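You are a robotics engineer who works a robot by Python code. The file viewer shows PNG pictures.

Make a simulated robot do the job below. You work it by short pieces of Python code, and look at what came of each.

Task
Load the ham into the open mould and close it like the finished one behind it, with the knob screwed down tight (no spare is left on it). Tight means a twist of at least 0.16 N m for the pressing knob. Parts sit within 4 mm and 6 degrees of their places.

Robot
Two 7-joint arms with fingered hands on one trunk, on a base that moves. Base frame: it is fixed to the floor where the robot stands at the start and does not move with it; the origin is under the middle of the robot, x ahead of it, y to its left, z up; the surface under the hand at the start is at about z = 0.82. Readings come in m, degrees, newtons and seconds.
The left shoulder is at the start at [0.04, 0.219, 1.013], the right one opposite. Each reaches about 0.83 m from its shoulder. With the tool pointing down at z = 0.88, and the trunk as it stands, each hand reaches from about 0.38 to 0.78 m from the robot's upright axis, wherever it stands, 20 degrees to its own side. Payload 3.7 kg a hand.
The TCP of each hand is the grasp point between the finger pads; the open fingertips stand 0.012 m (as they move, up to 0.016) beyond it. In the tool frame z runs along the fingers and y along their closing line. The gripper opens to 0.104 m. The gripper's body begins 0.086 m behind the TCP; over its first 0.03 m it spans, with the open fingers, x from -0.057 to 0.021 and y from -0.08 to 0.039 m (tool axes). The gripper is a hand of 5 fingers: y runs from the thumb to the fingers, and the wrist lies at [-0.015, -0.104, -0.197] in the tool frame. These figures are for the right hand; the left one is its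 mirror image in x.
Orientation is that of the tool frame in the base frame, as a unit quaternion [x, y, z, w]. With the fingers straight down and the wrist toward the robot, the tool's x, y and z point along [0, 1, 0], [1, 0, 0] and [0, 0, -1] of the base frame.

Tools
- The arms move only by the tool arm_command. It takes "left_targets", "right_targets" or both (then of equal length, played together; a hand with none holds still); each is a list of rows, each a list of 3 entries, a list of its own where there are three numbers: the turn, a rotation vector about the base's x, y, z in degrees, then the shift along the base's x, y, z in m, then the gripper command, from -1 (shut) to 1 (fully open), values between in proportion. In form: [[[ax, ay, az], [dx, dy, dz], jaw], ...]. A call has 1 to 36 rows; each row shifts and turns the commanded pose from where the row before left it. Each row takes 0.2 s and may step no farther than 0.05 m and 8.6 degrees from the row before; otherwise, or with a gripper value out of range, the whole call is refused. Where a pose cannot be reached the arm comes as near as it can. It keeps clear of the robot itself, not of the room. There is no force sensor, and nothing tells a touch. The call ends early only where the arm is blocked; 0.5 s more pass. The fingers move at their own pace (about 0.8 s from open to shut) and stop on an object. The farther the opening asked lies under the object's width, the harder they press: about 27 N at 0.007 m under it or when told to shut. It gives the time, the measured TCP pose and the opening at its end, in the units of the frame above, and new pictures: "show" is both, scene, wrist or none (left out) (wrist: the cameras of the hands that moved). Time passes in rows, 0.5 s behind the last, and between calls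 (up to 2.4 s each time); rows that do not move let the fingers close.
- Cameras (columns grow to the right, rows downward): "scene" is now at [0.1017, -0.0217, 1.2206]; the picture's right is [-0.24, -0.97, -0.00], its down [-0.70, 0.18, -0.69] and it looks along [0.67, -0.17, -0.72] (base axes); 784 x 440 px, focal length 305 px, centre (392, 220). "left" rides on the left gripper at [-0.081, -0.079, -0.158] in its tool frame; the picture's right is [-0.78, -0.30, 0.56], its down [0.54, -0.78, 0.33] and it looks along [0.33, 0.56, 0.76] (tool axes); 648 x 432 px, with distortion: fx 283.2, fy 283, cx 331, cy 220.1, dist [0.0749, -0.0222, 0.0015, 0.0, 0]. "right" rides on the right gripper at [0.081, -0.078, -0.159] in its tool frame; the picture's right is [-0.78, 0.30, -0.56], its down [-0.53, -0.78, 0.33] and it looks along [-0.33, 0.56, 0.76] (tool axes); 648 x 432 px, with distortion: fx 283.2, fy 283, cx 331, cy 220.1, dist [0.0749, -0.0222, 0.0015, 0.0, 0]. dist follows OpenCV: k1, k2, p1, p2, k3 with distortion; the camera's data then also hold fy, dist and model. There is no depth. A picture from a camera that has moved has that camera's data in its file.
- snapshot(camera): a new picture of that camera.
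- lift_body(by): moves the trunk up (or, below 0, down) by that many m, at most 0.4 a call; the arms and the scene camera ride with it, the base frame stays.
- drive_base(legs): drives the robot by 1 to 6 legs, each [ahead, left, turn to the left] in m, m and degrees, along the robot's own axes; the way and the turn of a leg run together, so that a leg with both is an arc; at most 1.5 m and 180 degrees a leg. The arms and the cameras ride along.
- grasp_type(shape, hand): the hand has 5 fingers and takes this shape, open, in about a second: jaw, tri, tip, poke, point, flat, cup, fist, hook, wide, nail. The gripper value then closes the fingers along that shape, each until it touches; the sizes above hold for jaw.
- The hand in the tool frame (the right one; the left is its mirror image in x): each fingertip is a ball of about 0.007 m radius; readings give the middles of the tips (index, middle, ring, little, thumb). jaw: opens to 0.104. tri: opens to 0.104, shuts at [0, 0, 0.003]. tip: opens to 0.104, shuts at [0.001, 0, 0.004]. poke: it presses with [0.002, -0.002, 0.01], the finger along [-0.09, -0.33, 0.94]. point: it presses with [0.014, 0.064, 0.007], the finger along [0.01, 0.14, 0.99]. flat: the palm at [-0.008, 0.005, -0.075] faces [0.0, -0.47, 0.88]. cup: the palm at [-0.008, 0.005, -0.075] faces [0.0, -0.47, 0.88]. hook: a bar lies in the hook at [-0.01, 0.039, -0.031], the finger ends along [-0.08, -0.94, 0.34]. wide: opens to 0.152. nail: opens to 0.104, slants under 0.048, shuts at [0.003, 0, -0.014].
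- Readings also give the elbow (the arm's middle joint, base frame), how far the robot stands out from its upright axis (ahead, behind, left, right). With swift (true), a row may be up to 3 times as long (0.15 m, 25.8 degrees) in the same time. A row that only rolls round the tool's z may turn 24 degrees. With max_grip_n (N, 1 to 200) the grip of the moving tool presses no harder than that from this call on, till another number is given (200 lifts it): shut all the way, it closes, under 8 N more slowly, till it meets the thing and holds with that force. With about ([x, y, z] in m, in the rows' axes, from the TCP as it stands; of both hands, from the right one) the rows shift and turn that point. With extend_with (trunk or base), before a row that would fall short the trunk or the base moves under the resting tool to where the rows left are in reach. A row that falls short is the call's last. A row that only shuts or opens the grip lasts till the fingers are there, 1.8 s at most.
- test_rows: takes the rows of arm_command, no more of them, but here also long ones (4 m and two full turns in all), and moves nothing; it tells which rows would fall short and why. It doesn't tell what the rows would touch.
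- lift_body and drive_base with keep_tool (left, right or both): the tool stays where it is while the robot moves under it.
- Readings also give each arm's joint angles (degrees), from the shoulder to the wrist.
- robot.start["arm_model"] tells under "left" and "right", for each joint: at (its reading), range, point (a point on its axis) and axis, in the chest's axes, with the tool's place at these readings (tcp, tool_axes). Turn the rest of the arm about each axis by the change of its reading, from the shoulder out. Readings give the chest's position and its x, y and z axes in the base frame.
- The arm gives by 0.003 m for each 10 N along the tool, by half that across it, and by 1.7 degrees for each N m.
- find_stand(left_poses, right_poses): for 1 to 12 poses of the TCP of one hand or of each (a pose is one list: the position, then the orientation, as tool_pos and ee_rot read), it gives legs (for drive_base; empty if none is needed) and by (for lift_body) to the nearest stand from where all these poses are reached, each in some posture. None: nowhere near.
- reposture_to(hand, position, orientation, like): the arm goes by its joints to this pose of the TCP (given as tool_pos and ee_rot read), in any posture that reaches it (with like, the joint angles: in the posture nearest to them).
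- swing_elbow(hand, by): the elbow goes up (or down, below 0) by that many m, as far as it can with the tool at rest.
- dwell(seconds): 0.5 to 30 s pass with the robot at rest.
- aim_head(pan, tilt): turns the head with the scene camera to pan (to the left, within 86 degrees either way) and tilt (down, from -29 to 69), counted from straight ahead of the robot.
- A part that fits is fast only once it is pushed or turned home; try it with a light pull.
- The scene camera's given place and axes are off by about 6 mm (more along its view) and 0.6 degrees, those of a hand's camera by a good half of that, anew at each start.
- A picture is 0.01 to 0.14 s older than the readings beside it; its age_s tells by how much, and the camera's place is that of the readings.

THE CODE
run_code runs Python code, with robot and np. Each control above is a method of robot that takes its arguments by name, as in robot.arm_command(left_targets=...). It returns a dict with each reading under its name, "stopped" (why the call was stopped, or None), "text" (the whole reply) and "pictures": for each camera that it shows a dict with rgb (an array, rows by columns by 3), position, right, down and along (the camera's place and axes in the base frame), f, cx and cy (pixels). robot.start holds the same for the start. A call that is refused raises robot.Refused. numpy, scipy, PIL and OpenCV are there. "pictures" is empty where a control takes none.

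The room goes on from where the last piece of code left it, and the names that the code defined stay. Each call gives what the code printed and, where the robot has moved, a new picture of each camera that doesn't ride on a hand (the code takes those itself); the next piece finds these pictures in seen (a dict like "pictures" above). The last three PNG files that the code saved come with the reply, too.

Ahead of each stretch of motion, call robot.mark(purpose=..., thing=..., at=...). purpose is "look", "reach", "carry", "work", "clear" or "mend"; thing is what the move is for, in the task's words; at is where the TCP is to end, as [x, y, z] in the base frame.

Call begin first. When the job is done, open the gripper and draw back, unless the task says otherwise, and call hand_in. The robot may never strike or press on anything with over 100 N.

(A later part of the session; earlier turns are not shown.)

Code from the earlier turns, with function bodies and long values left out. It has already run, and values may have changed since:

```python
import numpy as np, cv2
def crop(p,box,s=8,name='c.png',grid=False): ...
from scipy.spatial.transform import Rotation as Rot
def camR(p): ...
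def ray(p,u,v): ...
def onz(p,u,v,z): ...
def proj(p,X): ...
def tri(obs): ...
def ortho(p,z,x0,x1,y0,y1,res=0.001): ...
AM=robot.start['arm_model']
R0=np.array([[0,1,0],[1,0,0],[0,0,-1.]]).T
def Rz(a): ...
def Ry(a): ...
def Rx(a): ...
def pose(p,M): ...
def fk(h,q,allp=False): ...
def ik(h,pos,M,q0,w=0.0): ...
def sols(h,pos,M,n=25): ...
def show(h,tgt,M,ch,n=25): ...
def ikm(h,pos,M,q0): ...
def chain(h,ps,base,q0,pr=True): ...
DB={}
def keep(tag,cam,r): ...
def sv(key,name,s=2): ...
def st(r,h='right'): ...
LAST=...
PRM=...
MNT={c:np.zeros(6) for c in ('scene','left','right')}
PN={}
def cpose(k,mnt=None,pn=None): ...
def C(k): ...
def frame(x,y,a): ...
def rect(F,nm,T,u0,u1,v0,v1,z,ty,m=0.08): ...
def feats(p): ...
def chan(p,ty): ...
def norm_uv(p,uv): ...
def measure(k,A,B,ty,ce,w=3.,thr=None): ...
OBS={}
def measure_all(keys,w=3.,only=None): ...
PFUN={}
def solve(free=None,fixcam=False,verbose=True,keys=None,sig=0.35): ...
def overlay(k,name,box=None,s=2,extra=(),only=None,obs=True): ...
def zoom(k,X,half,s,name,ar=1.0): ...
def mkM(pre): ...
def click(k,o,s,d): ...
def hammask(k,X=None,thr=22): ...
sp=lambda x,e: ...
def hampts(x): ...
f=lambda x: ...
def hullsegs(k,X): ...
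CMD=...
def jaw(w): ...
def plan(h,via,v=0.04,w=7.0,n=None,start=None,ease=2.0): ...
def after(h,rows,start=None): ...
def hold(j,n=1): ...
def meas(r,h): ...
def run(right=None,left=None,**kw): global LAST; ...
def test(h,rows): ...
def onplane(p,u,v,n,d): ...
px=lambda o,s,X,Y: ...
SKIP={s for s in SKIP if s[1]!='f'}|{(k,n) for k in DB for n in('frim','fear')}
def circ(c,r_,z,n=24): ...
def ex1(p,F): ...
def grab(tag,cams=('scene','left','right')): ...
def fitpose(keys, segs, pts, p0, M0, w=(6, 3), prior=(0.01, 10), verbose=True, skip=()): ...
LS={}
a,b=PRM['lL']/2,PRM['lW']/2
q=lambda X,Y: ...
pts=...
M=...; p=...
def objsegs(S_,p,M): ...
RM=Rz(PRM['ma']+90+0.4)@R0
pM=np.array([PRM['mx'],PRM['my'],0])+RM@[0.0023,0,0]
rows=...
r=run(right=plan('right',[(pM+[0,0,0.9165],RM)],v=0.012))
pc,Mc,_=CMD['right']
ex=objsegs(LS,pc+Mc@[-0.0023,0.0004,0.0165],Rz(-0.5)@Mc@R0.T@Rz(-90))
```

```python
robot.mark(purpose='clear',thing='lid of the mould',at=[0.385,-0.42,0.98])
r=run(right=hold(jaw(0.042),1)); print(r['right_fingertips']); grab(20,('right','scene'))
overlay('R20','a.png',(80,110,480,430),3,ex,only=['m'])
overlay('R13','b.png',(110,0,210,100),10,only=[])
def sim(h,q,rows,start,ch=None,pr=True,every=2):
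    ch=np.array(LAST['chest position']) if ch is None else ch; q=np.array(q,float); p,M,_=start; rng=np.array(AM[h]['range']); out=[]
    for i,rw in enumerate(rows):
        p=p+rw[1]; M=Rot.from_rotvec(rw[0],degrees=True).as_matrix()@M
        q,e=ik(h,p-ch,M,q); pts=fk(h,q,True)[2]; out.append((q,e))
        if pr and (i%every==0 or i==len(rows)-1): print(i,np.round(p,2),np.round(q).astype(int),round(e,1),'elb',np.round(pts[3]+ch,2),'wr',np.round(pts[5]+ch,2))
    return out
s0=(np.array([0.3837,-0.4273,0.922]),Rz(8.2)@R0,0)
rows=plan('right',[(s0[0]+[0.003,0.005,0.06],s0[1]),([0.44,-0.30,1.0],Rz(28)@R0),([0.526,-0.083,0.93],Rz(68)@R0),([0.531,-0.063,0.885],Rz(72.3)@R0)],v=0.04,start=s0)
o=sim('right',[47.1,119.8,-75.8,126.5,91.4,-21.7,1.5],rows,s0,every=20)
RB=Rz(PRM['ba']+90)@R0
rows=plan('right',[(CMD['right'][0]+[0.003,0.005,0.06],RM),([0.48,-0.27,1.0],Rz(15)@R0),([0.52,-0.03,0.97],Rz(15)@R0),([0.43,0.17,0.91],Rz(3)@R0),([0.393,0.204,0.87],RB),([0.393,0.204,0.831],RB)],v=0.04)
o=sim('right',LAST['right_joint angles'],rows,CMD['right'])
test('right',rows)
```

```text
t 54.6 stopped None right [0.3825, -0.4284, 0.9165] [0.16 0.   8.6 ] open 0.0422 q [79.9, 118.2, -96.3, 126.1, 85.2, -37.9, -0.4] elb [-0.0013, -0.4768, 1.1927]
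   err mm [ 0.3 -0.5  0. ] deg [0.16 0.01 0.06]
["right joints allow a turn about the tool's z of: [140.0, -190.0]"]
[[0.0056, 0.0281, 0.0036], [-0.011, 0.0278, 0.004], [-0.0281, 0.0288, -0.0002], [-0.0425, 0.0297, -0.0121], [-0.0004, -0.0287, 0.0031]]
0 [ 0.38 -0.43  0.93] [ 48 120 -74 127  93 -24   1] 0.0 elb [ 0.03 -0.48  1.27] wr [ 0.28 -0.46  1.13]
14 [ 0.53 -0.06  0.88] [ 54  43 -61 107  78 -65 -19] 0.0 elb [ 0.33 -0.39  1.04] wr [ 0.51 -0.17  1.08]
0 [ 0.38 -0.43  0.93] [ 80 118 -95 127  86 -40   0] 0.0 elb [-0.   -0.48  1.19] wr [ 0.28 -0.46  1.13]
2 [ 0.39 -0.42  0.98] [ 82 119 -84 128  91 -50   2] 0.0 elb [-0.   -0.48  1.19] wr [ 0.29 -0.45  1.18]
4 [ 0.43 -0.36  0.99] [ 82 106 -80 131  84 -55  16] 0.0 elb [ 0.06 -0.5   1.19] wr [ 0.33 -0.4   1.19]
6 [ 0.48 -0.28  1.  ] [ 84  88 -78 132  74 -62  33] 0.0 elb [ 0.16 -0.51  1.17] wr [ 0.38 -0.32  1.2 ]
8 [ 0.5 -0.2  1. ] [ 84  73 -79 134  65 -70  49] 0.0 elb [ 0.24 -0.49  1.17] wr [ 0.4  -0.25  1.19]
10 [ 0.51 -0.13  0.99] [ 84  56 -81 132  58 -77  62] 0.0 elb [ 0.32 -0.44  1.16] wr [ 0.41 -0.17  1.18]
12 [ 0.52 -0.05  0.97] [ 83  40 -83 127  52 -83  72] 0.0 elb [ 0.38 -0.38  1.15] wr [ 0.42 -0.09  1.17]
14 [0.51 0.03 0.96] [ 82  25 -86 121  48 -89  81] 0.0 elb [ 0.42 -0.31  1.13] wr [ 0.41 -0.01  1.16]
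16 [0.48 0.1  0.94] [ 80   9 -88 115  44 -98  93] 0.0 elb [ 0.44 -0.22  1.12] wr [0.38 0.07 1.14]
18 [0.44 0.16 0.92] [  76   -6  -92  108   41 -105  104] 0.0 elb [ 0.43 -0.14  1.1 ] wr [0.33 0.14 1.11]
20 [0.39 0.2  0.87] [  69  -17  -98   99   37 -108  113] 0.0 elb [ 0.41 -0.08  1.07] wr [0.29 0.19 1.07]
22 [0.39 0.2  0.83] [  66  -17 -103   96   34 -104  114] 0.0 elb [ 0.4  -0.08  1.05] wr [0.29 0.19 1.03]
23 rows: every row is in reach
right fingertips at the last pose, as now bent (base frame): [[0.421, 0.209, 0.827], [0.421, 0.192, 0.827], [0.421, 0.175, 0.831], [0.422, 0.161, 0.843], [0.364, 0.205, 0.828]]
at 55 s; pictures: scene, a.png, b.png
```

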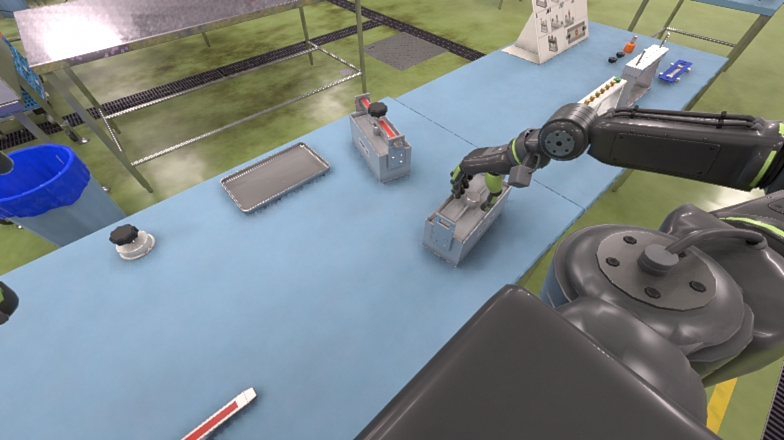

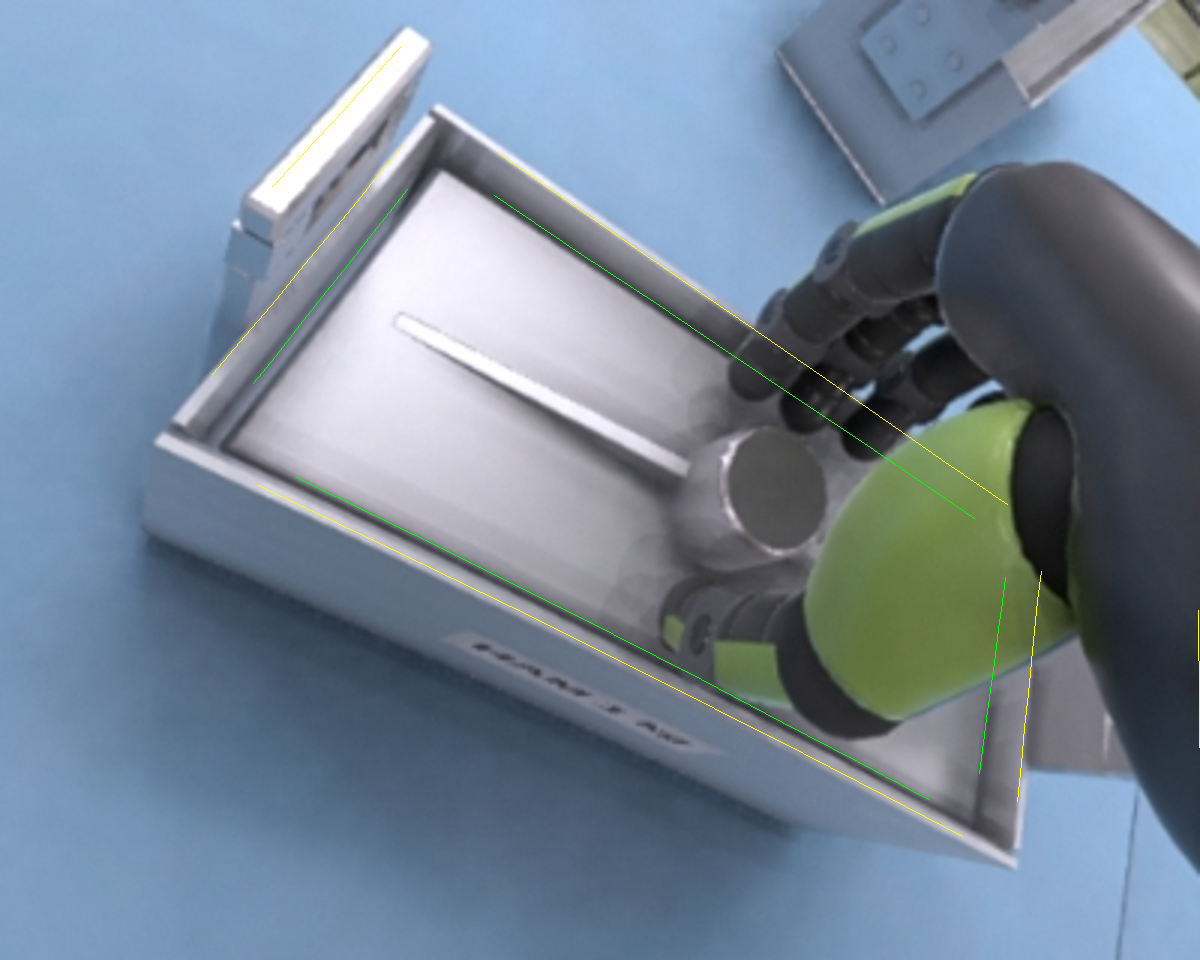

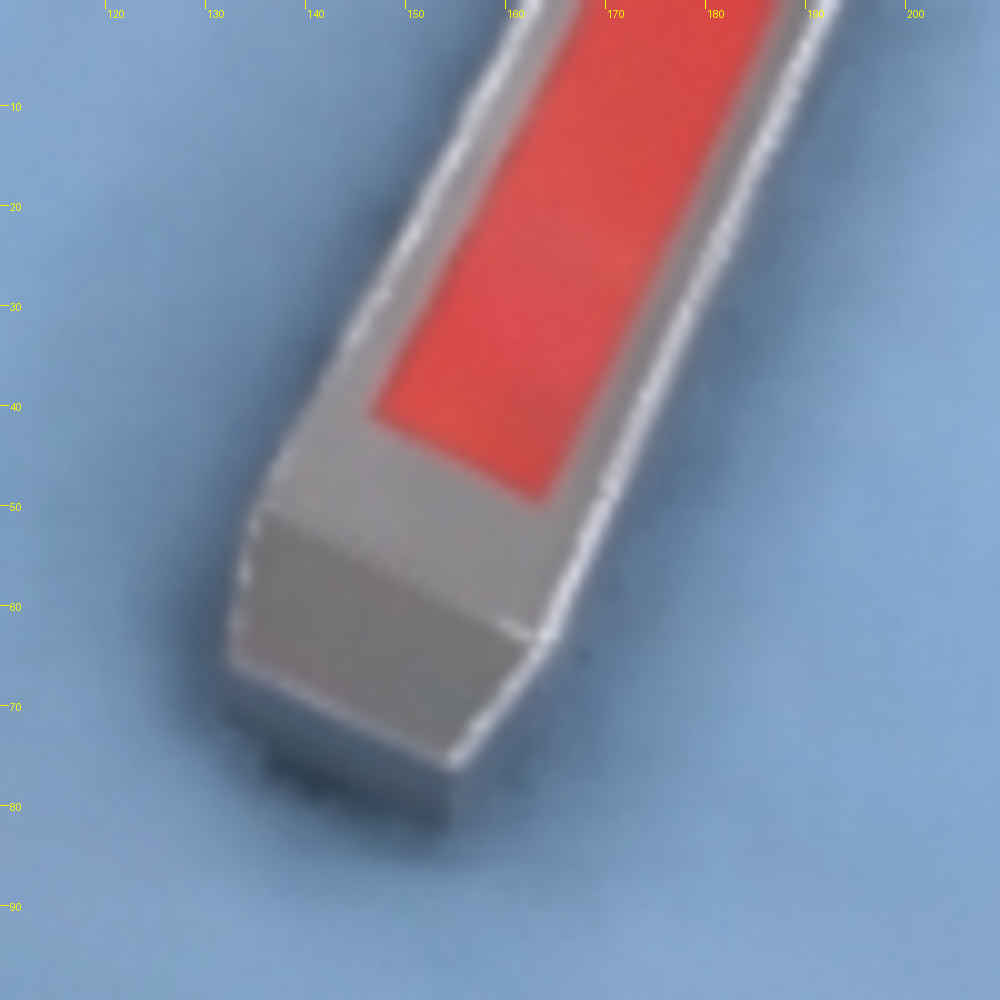

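```python
PRM.update(bW=0.018,bS=0.108,bL=0.12,btW=0.014,btd=0.002,btb=0.008)
TB=lambda p:frame(p['bx'],p['by'],p['ba'])
for su,a in((1,'+'),(-1,'-')):
    for s_,b in((1,'+'),(-1,'-')):
        PFUN['bs'+a+b]=lambda p,su=su,s_=s_:TB(p)(su*p['bS'],s_*p['bW']/2,p['bz'])
        PFUN['bt'+a+b]=lambda p,su=su,s_=s_:TB(p)(su*p['bL'],s_*p['btW']/2,p['bz']-p['btd'])
        PFUN['bb'+a+b]=lambda p,su=su,s_=s_:TB(p)(su*p['bL'],s_*p['btW']/2,p['bz']-p['btb'])
click('R13',(110,0),10,{'bs+-':(255,507),'bs++':(555,640),'bt+-':(229,664),'bt++':(459,769),'bb++':(450,828)})
click('S0',(95,255),7,{'bt++':(1336,98),'bt+-':(1336,160),'bs++':(1275,96),'bs+-':(1266,170),'bt--':(42,392),'bt-+':(66,328),'bs--':(106,383),'bs-+':(135,297)})
click('R20',(80,110),3,{'mr-+':(437,110),'mr--':(163,440),'mr+-':(1014,863),'me-+':(420,36),'me--':(259,206)})
SKIP.update({('R20','mear+'),('R20','mrim+u'),('R20','mrim-u'),('S20','mrim-u'),('S20','mrim+u'),('S20','mear+')})
measure_all(['R20','S20'],3,only=['bar','far','mrim','mear'])
OBS.pop(('L14','k2lid-v'),None)
solve()
pts=[('R20',[-a_,b_2,0],px((80,110),3,*q_)) for a_,b_2,q_ in((PRM['lL']/2,PRM['lW']/2,(441,170)),(PRM['lL']/2,-PRM['lW']/2,(227,445)))]+[('R20',[0,0,0.0255],px((80,110),3,776,490))]
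p,M=fitpose([],LS,pts,np.array([PRM['mx'],PRM['my'],0.9]),Rz(PRM['ma']),w=(0,),prior=(0.01,1.0)); print(p,Rz(PRM['ma']).T@(p-[PRM['mx'],PRM['my'],0]))
```

```text
n 238 med 0.0990981523279684 bad [(('S0', 'me--'), [-1.2, 0.3]), (('R10', 'me--'), [-0.2, 1.3])]
{'tz': (0.8196, 2.1), 'lx': (0.532, 0.9), 'ly': (-0.0648, 0.9), 'la': (-17.7207, 0.1), 'lL': (0.1912, 0.4), 'lW': (0.0751, 0.2), 'lz': (0.8233, 1.9), 'mx': (0.3825, 1.0), 'my': (-0.43, 0.9), 'ma': (-81.8659, 0.1), 'mL': (0.2016, 0.6), 'mW': (0.0857, 0.2), 'mz': (0.908, 1.9), 'eW': (0.0414, 0.2), 'ez': (0.9522, 1.9), 'eL': (0.2099, 0.6), 'fx': (0.7079, 1.9), 'fy': (-0.4519, 1.6), 'fa': (-16.2091, 0.3), 'bx': (0.3932, 0.9), 'by': (0.2044, 1.0), 'ba': (-91.6147, 0.1), 'bz': (0.8305, 1.9), 'br0': (0.0162, 0.1), 'br1': (0.0979, 0.3), 'brw': (0.0117, 0.1), 'bW': (0.0192, 0.5), 'rx': (0.8151, 22.4), 'ry': (-0.1957, 22.4), 'ra': (-90.1682, 0.2), 'rL': (0.2468, 44.7), 'rW': (0.13, 44.7), 'rz': (0.8351, 2.2), 'e0': (0.226, 50.0), 'e1': (0.9414, 1.6), 'ea': (-0.0639, 0.1), 'et': (0.0055, 1.0), 'wW': (0.0213, 0.5), 'wz0': (0.9311, 1.9), 'wz1': (0.9443, 1.9), 'kx': (0.5997, 0.9), 'ky': (-0.0747, 1.0), 'ka': (-18.2573, 0.2), 'bS': (0.1118, 0.4), 'bL': (0.125, 0.5), 'btW': (0.0148, 0.4), 'btd': (0.003, 0.4), 'btb': (0.0091, 0.7)}
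scene [-2.7  2.3 -1.8] [-0.62 -0.19  0.16]
left [-0.6 -2.2 -2.8] [ 0.05  0.07 -0.19]
right [-1.2  0.5  0.4] [-0.08  0.06  0.24]
[] res [ 0.9  0.  -0.5  0.5 -0.2 -0.6] shift [ 0.57 -1.99 -4.99  0.41  0.2  -0.31] sd [0.52 0.23 0.99 0.74 0.83 0.3 ]
[ 0.383 -0.432  0.895] [0.0021 0.0003 0.895 ]
at 55 s; pictures: none, as the robot has not moved
```

```python
RB=Rz(PRM['ba']+90)@R0
pB=np.array([PRM['bx'],PRM['by'],0])+RB@[0.001,0,0]
robot.mark(purpose='reach',thing='cross bar of the mould',at=list(map(float,pB+[0,0,0.831])))
rows=plan('right',[(CMD['right'][0]+[0.003,0.005,0.06],RM),([0.48,-0.27,0.99],Rz(15)@R0),([0.52,-0.03,0.945],Rz(15)@R0),([0.43,0.165,0.895],Rz(3)@R0),(pB+[0,0,0.875],RB)],v=0.042)
o=sim('right',LAST['right_joint angles'],rows,CMD['right'],every=4)
r=run(right=rows); grab(21)
overlay('R21','a.png',only=['bar','far']);overlay('S21','b.png',only=['bar','m']);overlay('L21','c.png',only=['bar','far'])
```

```text
0 [ 0.38 -0.43  0.93] [ 80 118 -95 127  86 -40   0] 0.0 elb [-0.   -0.48  1.19] wr [ 0.28 -0.46  1.13]
4 [ 0.43 -0.36  0.99] [ 82 107 -81 131  83 -53  16] 0.0 elb [ 0.06 -0.5   1.19] wr [ 0.33 -0.4   1.18]
8 [ 0.5  -0.21  0.98] [ 83  74 -80 134  64 -68  49] 0.0 elb [ 0.23 -0.49  1.16] wr [ 0.4  -0.25  1.18]
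12 [ 0.52 -0.06  0.95] [ 80  42 -85 127  49 -81  72] 0.0 elb [ 0.38 -0.39  1.13] wr [ 0.42 -0.1   1.15]
16 [0.48 0.09 0.92] [ 77  12 -89 116  40 -96  91] 0.0 elb [ 0.44 -0.24  1.1 ] wr [0.38 0.05 1.12]
20 [0.4  0.2  0.88] [  69  -16  -95  100   35 -109  110] 0.0 elb [ 0.41 -0.09  1.06] wr [0.3  0.19 1.08]
21 [0.39 0.21 0.88] [  68  -18  -96   99   35 -110  111] 0.0 elb [ 0.4  -0.08  1.06] wr [0.29 0.19 1.07]
t 59.5 stopped None right [0.3949, 0.208, 0.8758] [-0.16  0.   -1.46] open 0.0422 q [67.4, -17.1, -95.4, 99.1, 34.4, -110.4, 110.1] elb [0.4051, -0.076, 1.0573]
   err mm [1.6 2.6 0.8] deg [-0.16  0.    0.16]
["right joints allow a turn about the tool's z of: [10.0, -180.0]"]
at 59 s; pictures: scene, a.png, b.png, c.png
```

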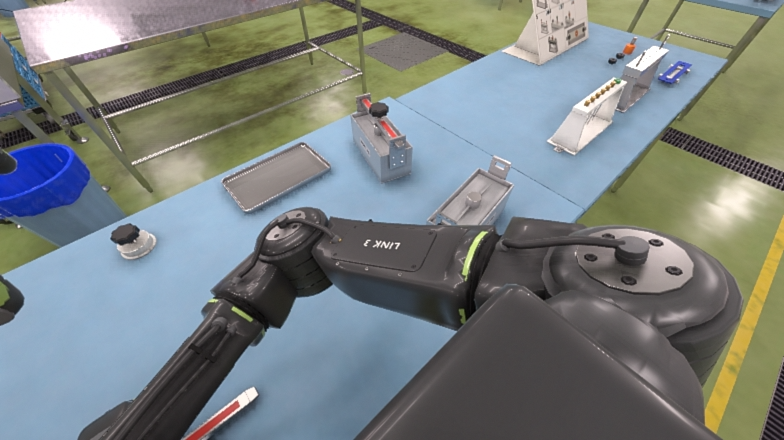

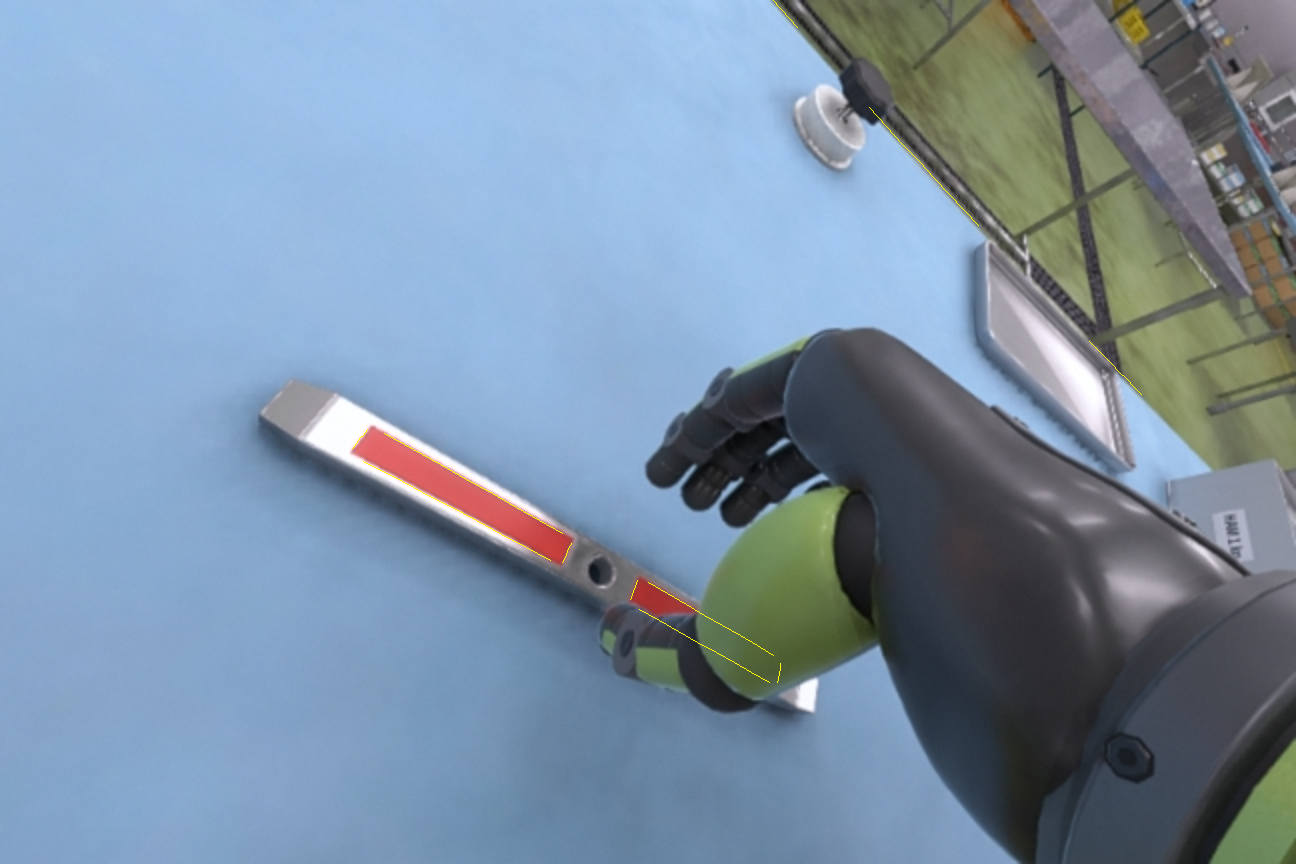

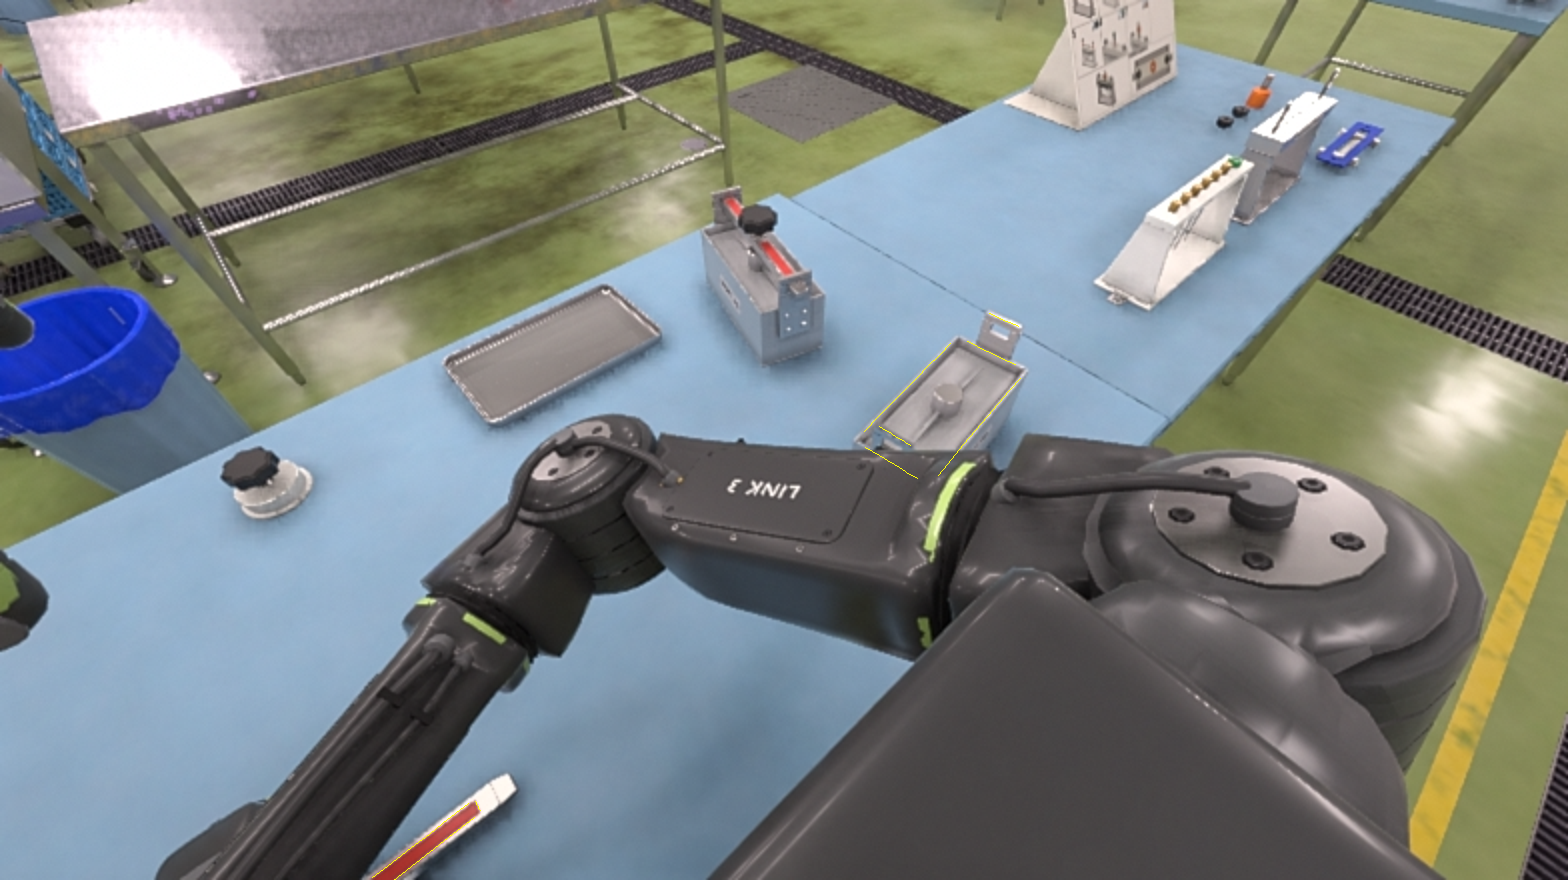

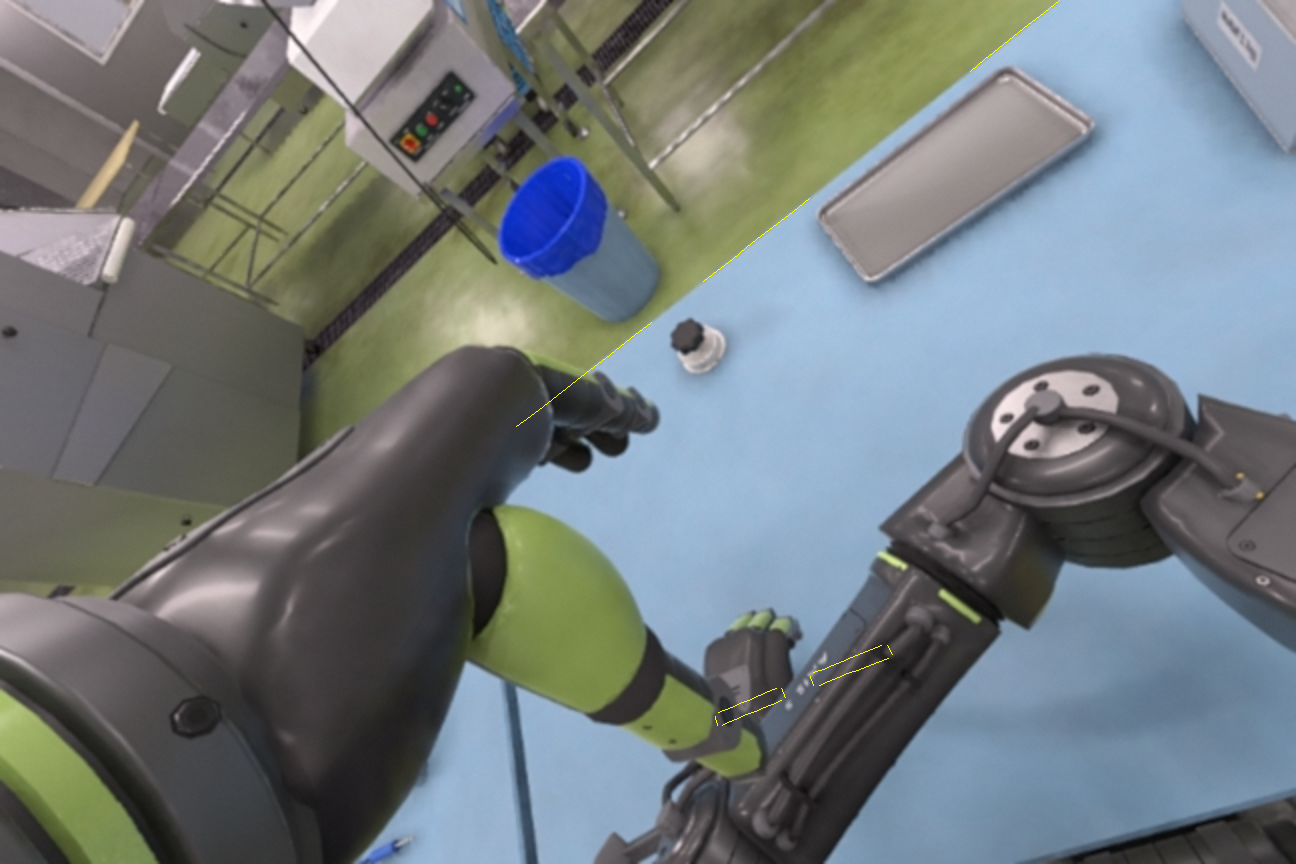

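```python
SKIP.update({('S21','mrim-u'),('S21','mrim+u'),('S21','mear-'),('R21','far')})
measure_all(['R21','S21'],3,only=['bar','far','mrim','mear']); solve(verbose=False)
print({k:round(PRM[k],4) for k in('bx','by','ba','bz','tz','bW')},PN['R21'])
def barwire(p=PRM,th=0.012,W=0.018):
    S_=p['bS'];L_=p['bL'];w=W/2;t=p['btW']/2;E=[]
    for s in(1,-1):
        for z in(0,-th): E.append(([-S_,s*w,z],[S_,s*w,z]))
        for u in(1,-1):
            E+= [([u*S_,s*w,0],[u*L_,s*t,-0.003]),([u*S_,s*w,-th],[u*L_,s*t,-th+0.003]),([u*L_,s*t,-0.003],[u*L_,s*t,-th+0.003])]
        E+=[([s*S_,-w,0],[s*S_,w,0]),([s*L_,-t,-0.003],[s*L_,t,-0.003])]
    return [(np.array(a),np.array(b)) for a,b in E]
pb=np.array([PRM['bx'],PRM['by'],PRM['bz']]);Mb=Rz(PRM['ba'])
overlay('R21','a.png',(120,180,330,320),7,[(pb+Mb@a,pb+Mb@b) for a,b in barwire()]+circ(pb,0.004,pb[2]),only=[])
overlay('R21','b.png',(120,180,330,320),7,only=[])
zoom('S21',[PRM['mx'],PRM['my']-0.05,0.93],35,14,'c.png',1.2)
```

```text
{'bx': np.float64(0.3934), 'by': np.float64(0.2042), 'ba': np.float64(-91.6323), 'bz': np.float64(0.8304), 'tz': np.float64(0.8197), 'bW': np.float64(0.0192)} [-0.0002  0.      0.0003 -0.0001  0.0001 -0.0001]
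S21 (447, 147, 531, 217) 14
at 59 s; pictures: a.png, b.png, c.png
```

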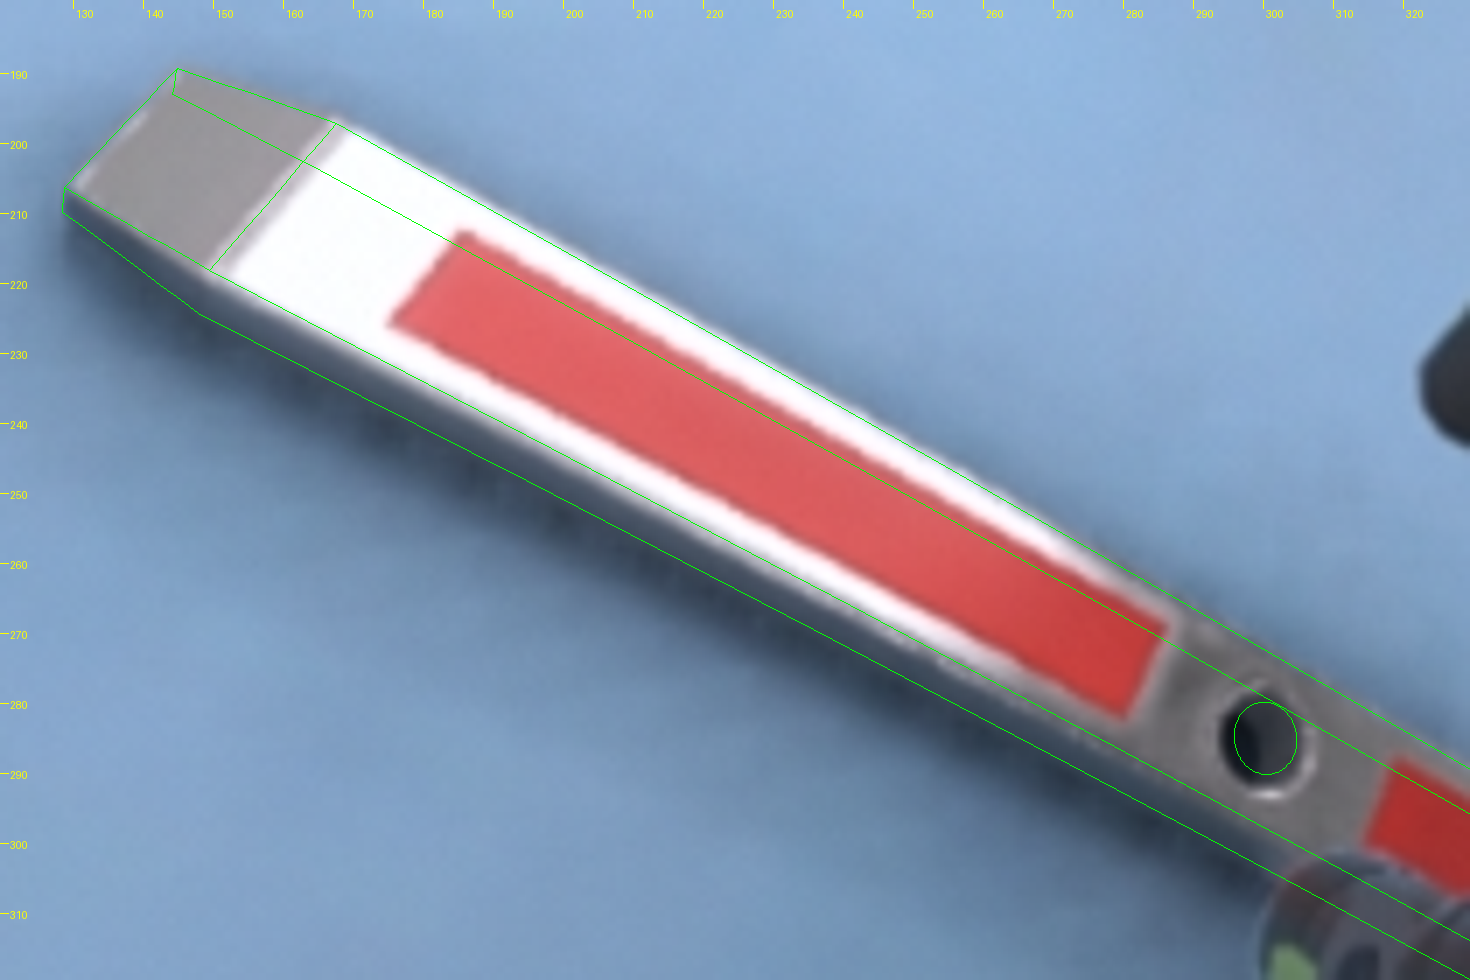

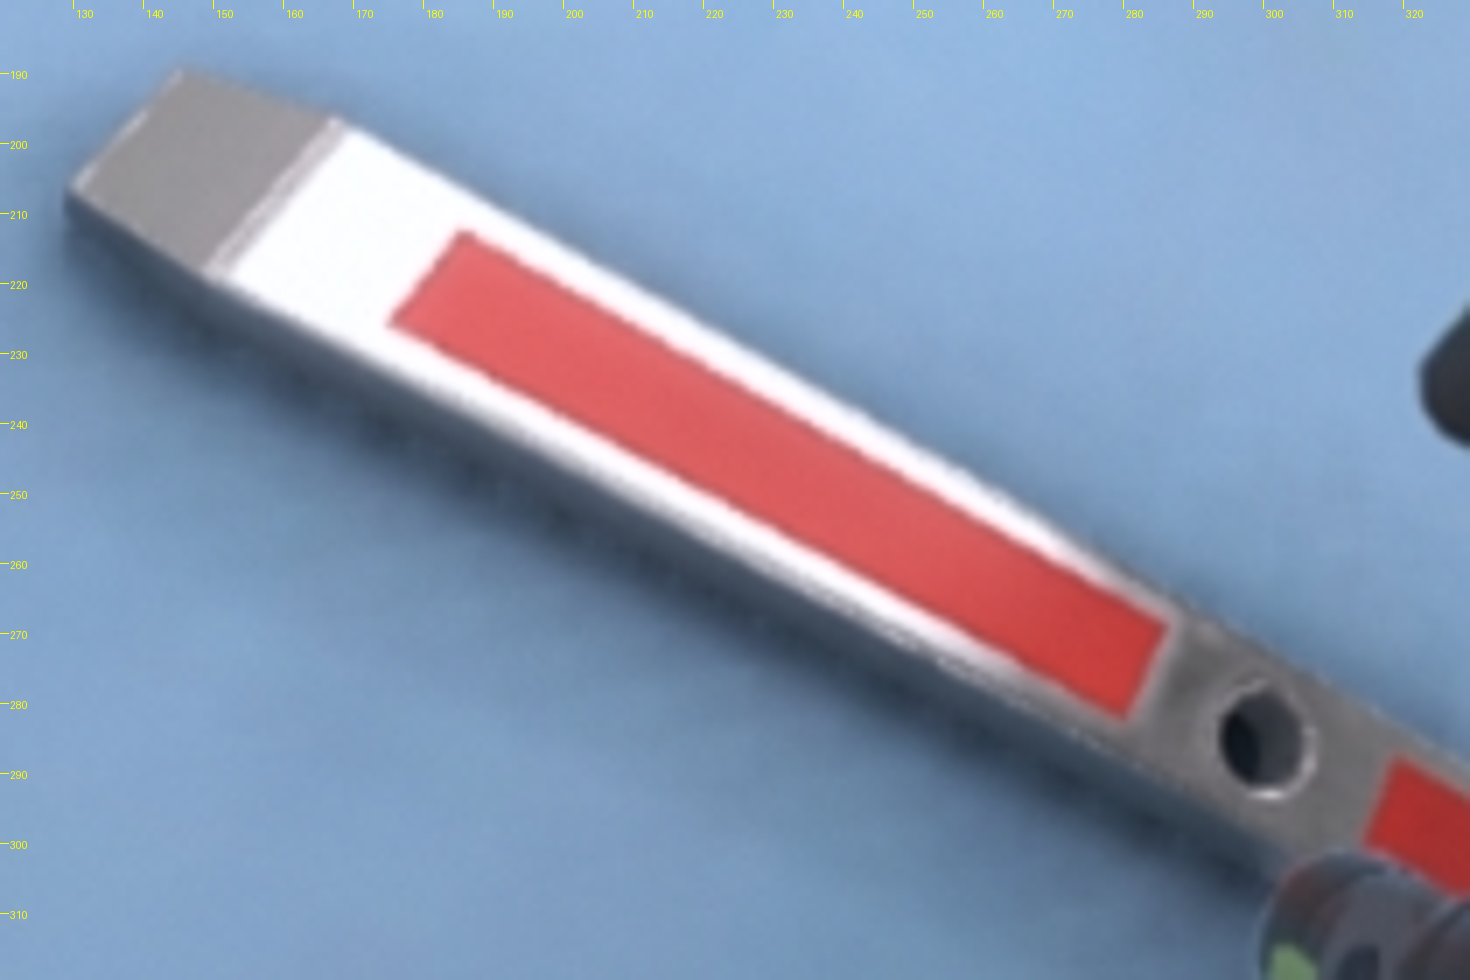

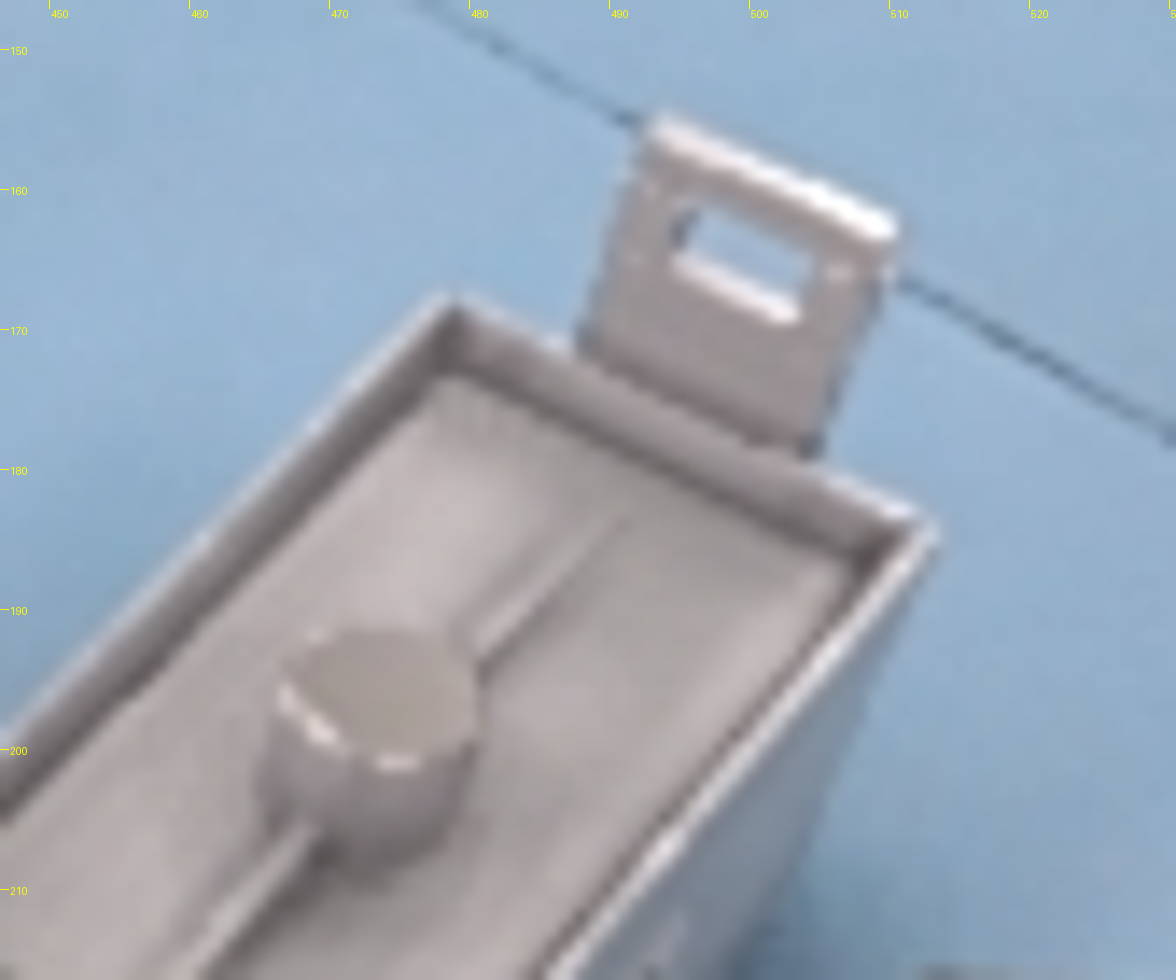

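```python
r=robot.grasp_type(shape='tri',hand='right'); LAST=r; print(r['right_fingertips'],r['right_opening'])
CMD['right']=(CMD['right'][0],CMD['right'][1],1.0)
RB=Rz(PRM['ba']+90)@R0
pB=np.array([PRM['bx'],PRM['by'],0])+RB@[0.001,0,0]-[0.0005,0.001,0]
r=run(right=plan('right',[(pB+[0,0,0.85],RB,jaw(0.045)),(pB+[0,0,0.8312],RB,jaw(0.04))],v=0.012)); print(r['right_fingertips']); grab(22,('right',))
overlay('R22','a.png',only=['bar'])
```

```text
[[0.0088, 0.0589, 0.0032], [-0.0095, 0.059, 0.0033], [-0.0245, -0.0081, -0.0506], [-0.0365, -0.0092, -0.0573], [-0.0006, -0.0594, 0.0018]] 0.1023
t 62.7 stopped None right [0.3935, 0.2044, 0.8326] [-0.08  0.08 -1.46] open 0.0388 q [58.2, -15.3, -96.7, 96.7, 24.3, -108.7, 106.1] elb [0.3829, -0.0864, 1.0117]
   err mm [0.6 0.2 1.4] deg [-0.08  0.08  0.17]
["right joints allow a turn about the tool's z of: [10.0, -180.0]"]
[[0.009, 0.0267, 0.0036], [-0.0091, 0.0272, 0.0039], [-0.0252, -0.0074, -0.0548], [-0.0369, -0.0082, -0.0616], [-0.0003, -0.0292, 0.0022]]
at 63 s; pictures: scene, a.png
```

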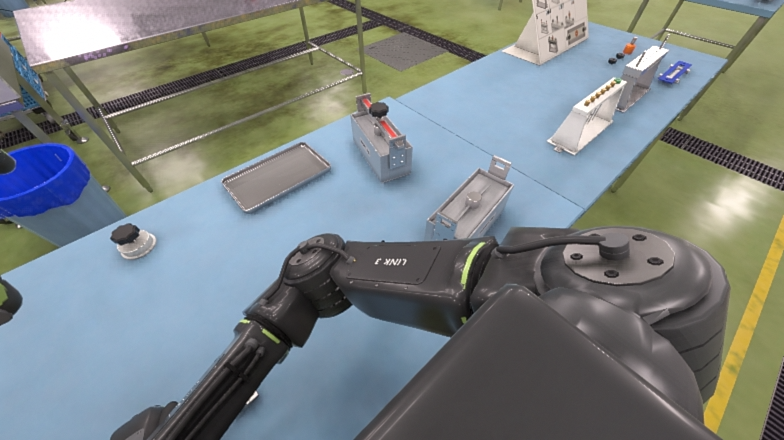

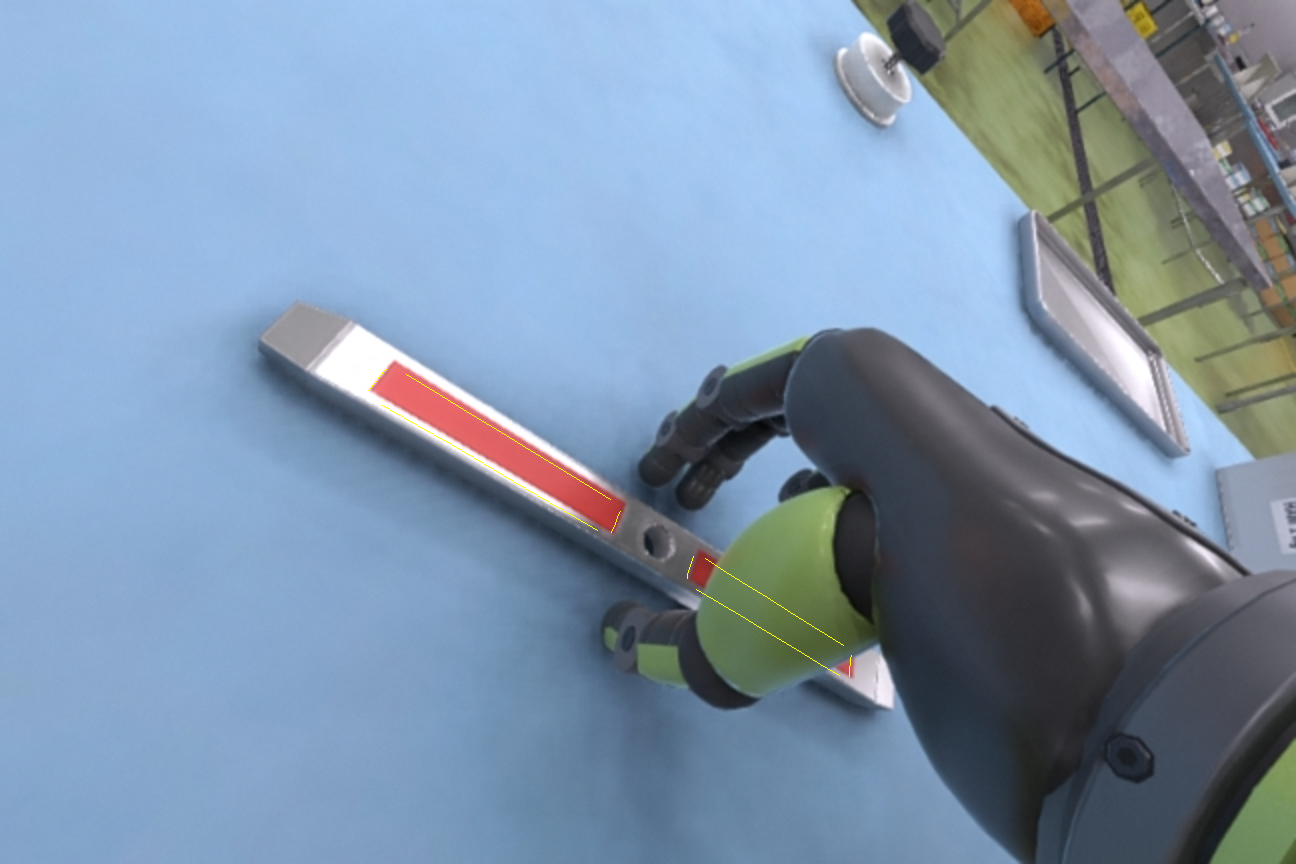

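```python
def toolcam(h):
    ts=[];Rs=[]
    for k,p in DB.items():
        if p['cam']==h and h+'_tool_pos' in p['rd']:
            pt,M=meas(p['rd'],h); ts.append(M.T@(p['position']-pt)); Rs.append(M.T@camR(p))
    ts=np.array(ts); Rm=Rot.from_matrix(np.array(Rs)).mean().as_matrix()
    return ts.mean(0),Rm,ts.std(0),len(ts)
print(toolcam('right'))
def toolpose(k):
    # tool pose that goes with the corrected camera pose of picture k
    h=DB[k]['cam']; t,Rm,_,_=toolcam(h); m=MNT[h]; tc=t+Rm@m[:3]; Rc=Rm@cv2.Rodrigues(m[3:])[0]
    o,Rn=cpose(k); M=Rn@Rc.T; return o-M@tc,M
measure_all(['R22'],4,only=['barB','barA+v','barA-v','barA-u']); solve(verbose=False)
print(PN['R22'],{k:round(PRM[k],4) for k in('bx','by','ba','bz','tz')})
pt,M=toolpose('R22'); print('tool',pt,'bar top centre in tool',M.T@(np.array([PRM['bx'],PRM['by'],PRM['bz']])-pt))
def ball(k,c,r_=0.007):
    o,_=cpose(k); d=c-o; d/=np.linalg.norm(d); a=np.cross(d,[0,0,1.]);a/=np.linalg.norm(a);b=np.cross(d,a)
    t=np.linspace(0,2*np.pi,17); X=c+r_*(np.cos(t)[:,None]*a+np.sin(t)[:,None]*b); return list(zip(X[:-1],X[1:]))
ex=sum([ball('R22',pt+M@np.array(t)) for t in np.array(LAST['right_fingertips'])[[0,1,4]]],[])
overlay('R22','a.png',(285,205,385,335),8,ex,only=['bar'])
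```

```text
(array([ 0.0806, -0.0788, -0.1583]), array([[-0.7769, -0.5341, -0.3334],
       [ 0.2954, -0.7768,  0.5562],
       [-0.5561,  0.3336,  0.7612]]), array([0.0006, 0.0009, 0.0006]), 8)
[-0.0006  0.0001 -0.0011  0.0002  0.0006 -0.0001] {'bx': np.float64(0.3936), 'by': np.float64(0.204), 'ba': np.float64(-91.6715), 'bz': np.float64(0.8308), 'tz': np.float64(0.8199)}
tool [0.3936 0.204  0.8317] bar top centre in tool [ 0.     -0.      0.0009]
at 63 s; pictures: a.png
```

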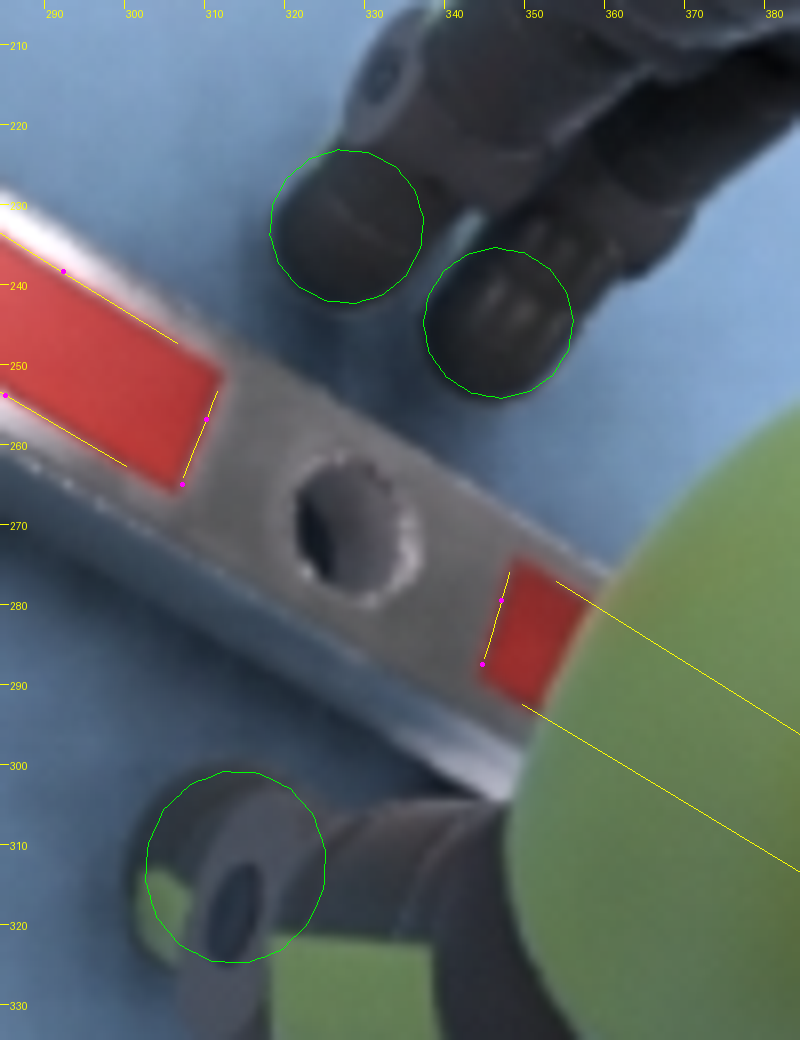

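```python
p0=CMD['right'][0]
r=run(right=[[[0,0,0],[0,0,-0.0017],jaw(0.03)]]+hold(-1,2)); print(r['right_fingertips']); grab(23,('right',))
robot.mark(purpose='carry',thing='cross bar of the mould',at=[0.383,-0.43,0.944])
r=run(right=plan('right',[(p0+[0.004,-0.004,0.035],RB)],v=0.013)); print(r['right_fingertips']); grab(24,('right',))
overlay('R23','a.png',only=['bar']);sv('R24','b.png')
```

```text
t 63.9 stopped None right [0.395, 0.2041, 0.832] [-0.08  0.08 -1.46] open 0.0212 q [56.8, -15.1, -96.0, 96.6, 22.5, -109.1, 104.8] elb [0.3792, -0.089, 1.0016]
   err mm [ 2.1 -0.1  2.5] deg [-0.08  0.08  0.17]
["right joints allow a turn about the tool's z of: [10.0, -180.0]"]
[[0.0081, 0.0173, 0.0035], [-0.0076, 0.0168, 0.0019], [-0.0248, -0.0071, -0.0628], [-0.0352, -0.008, -0.0695], [0.0001, -0.012, 0.0005]]
t 65.4 stopped None right [0.3959, 0.1994, 0.8672] [-0.24  0.08 -1.38] open 0.0201 q [59.0, -15.1, -91.7, 100.2, 24.7, -113.6, 103.0] elb [0.3886, -0.0874, 1.018]
   err mm [-1.  -0.8  1. ] deg [-0.24  0.08  0.26]
["right joints allow a turn about the tool's z of: [20.0, -190.0]"]
[[0.0081, 0.0173, 0.0035], [-0.0091, 0.0174, 0.0036], [-0.0251, -0.0051, -0.0655], [-0.0372, -0.0049, -0.0699], [0.0001, -0.012, 0.0005]]
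at 65 s; pictures: scene, a.png, b.png
```

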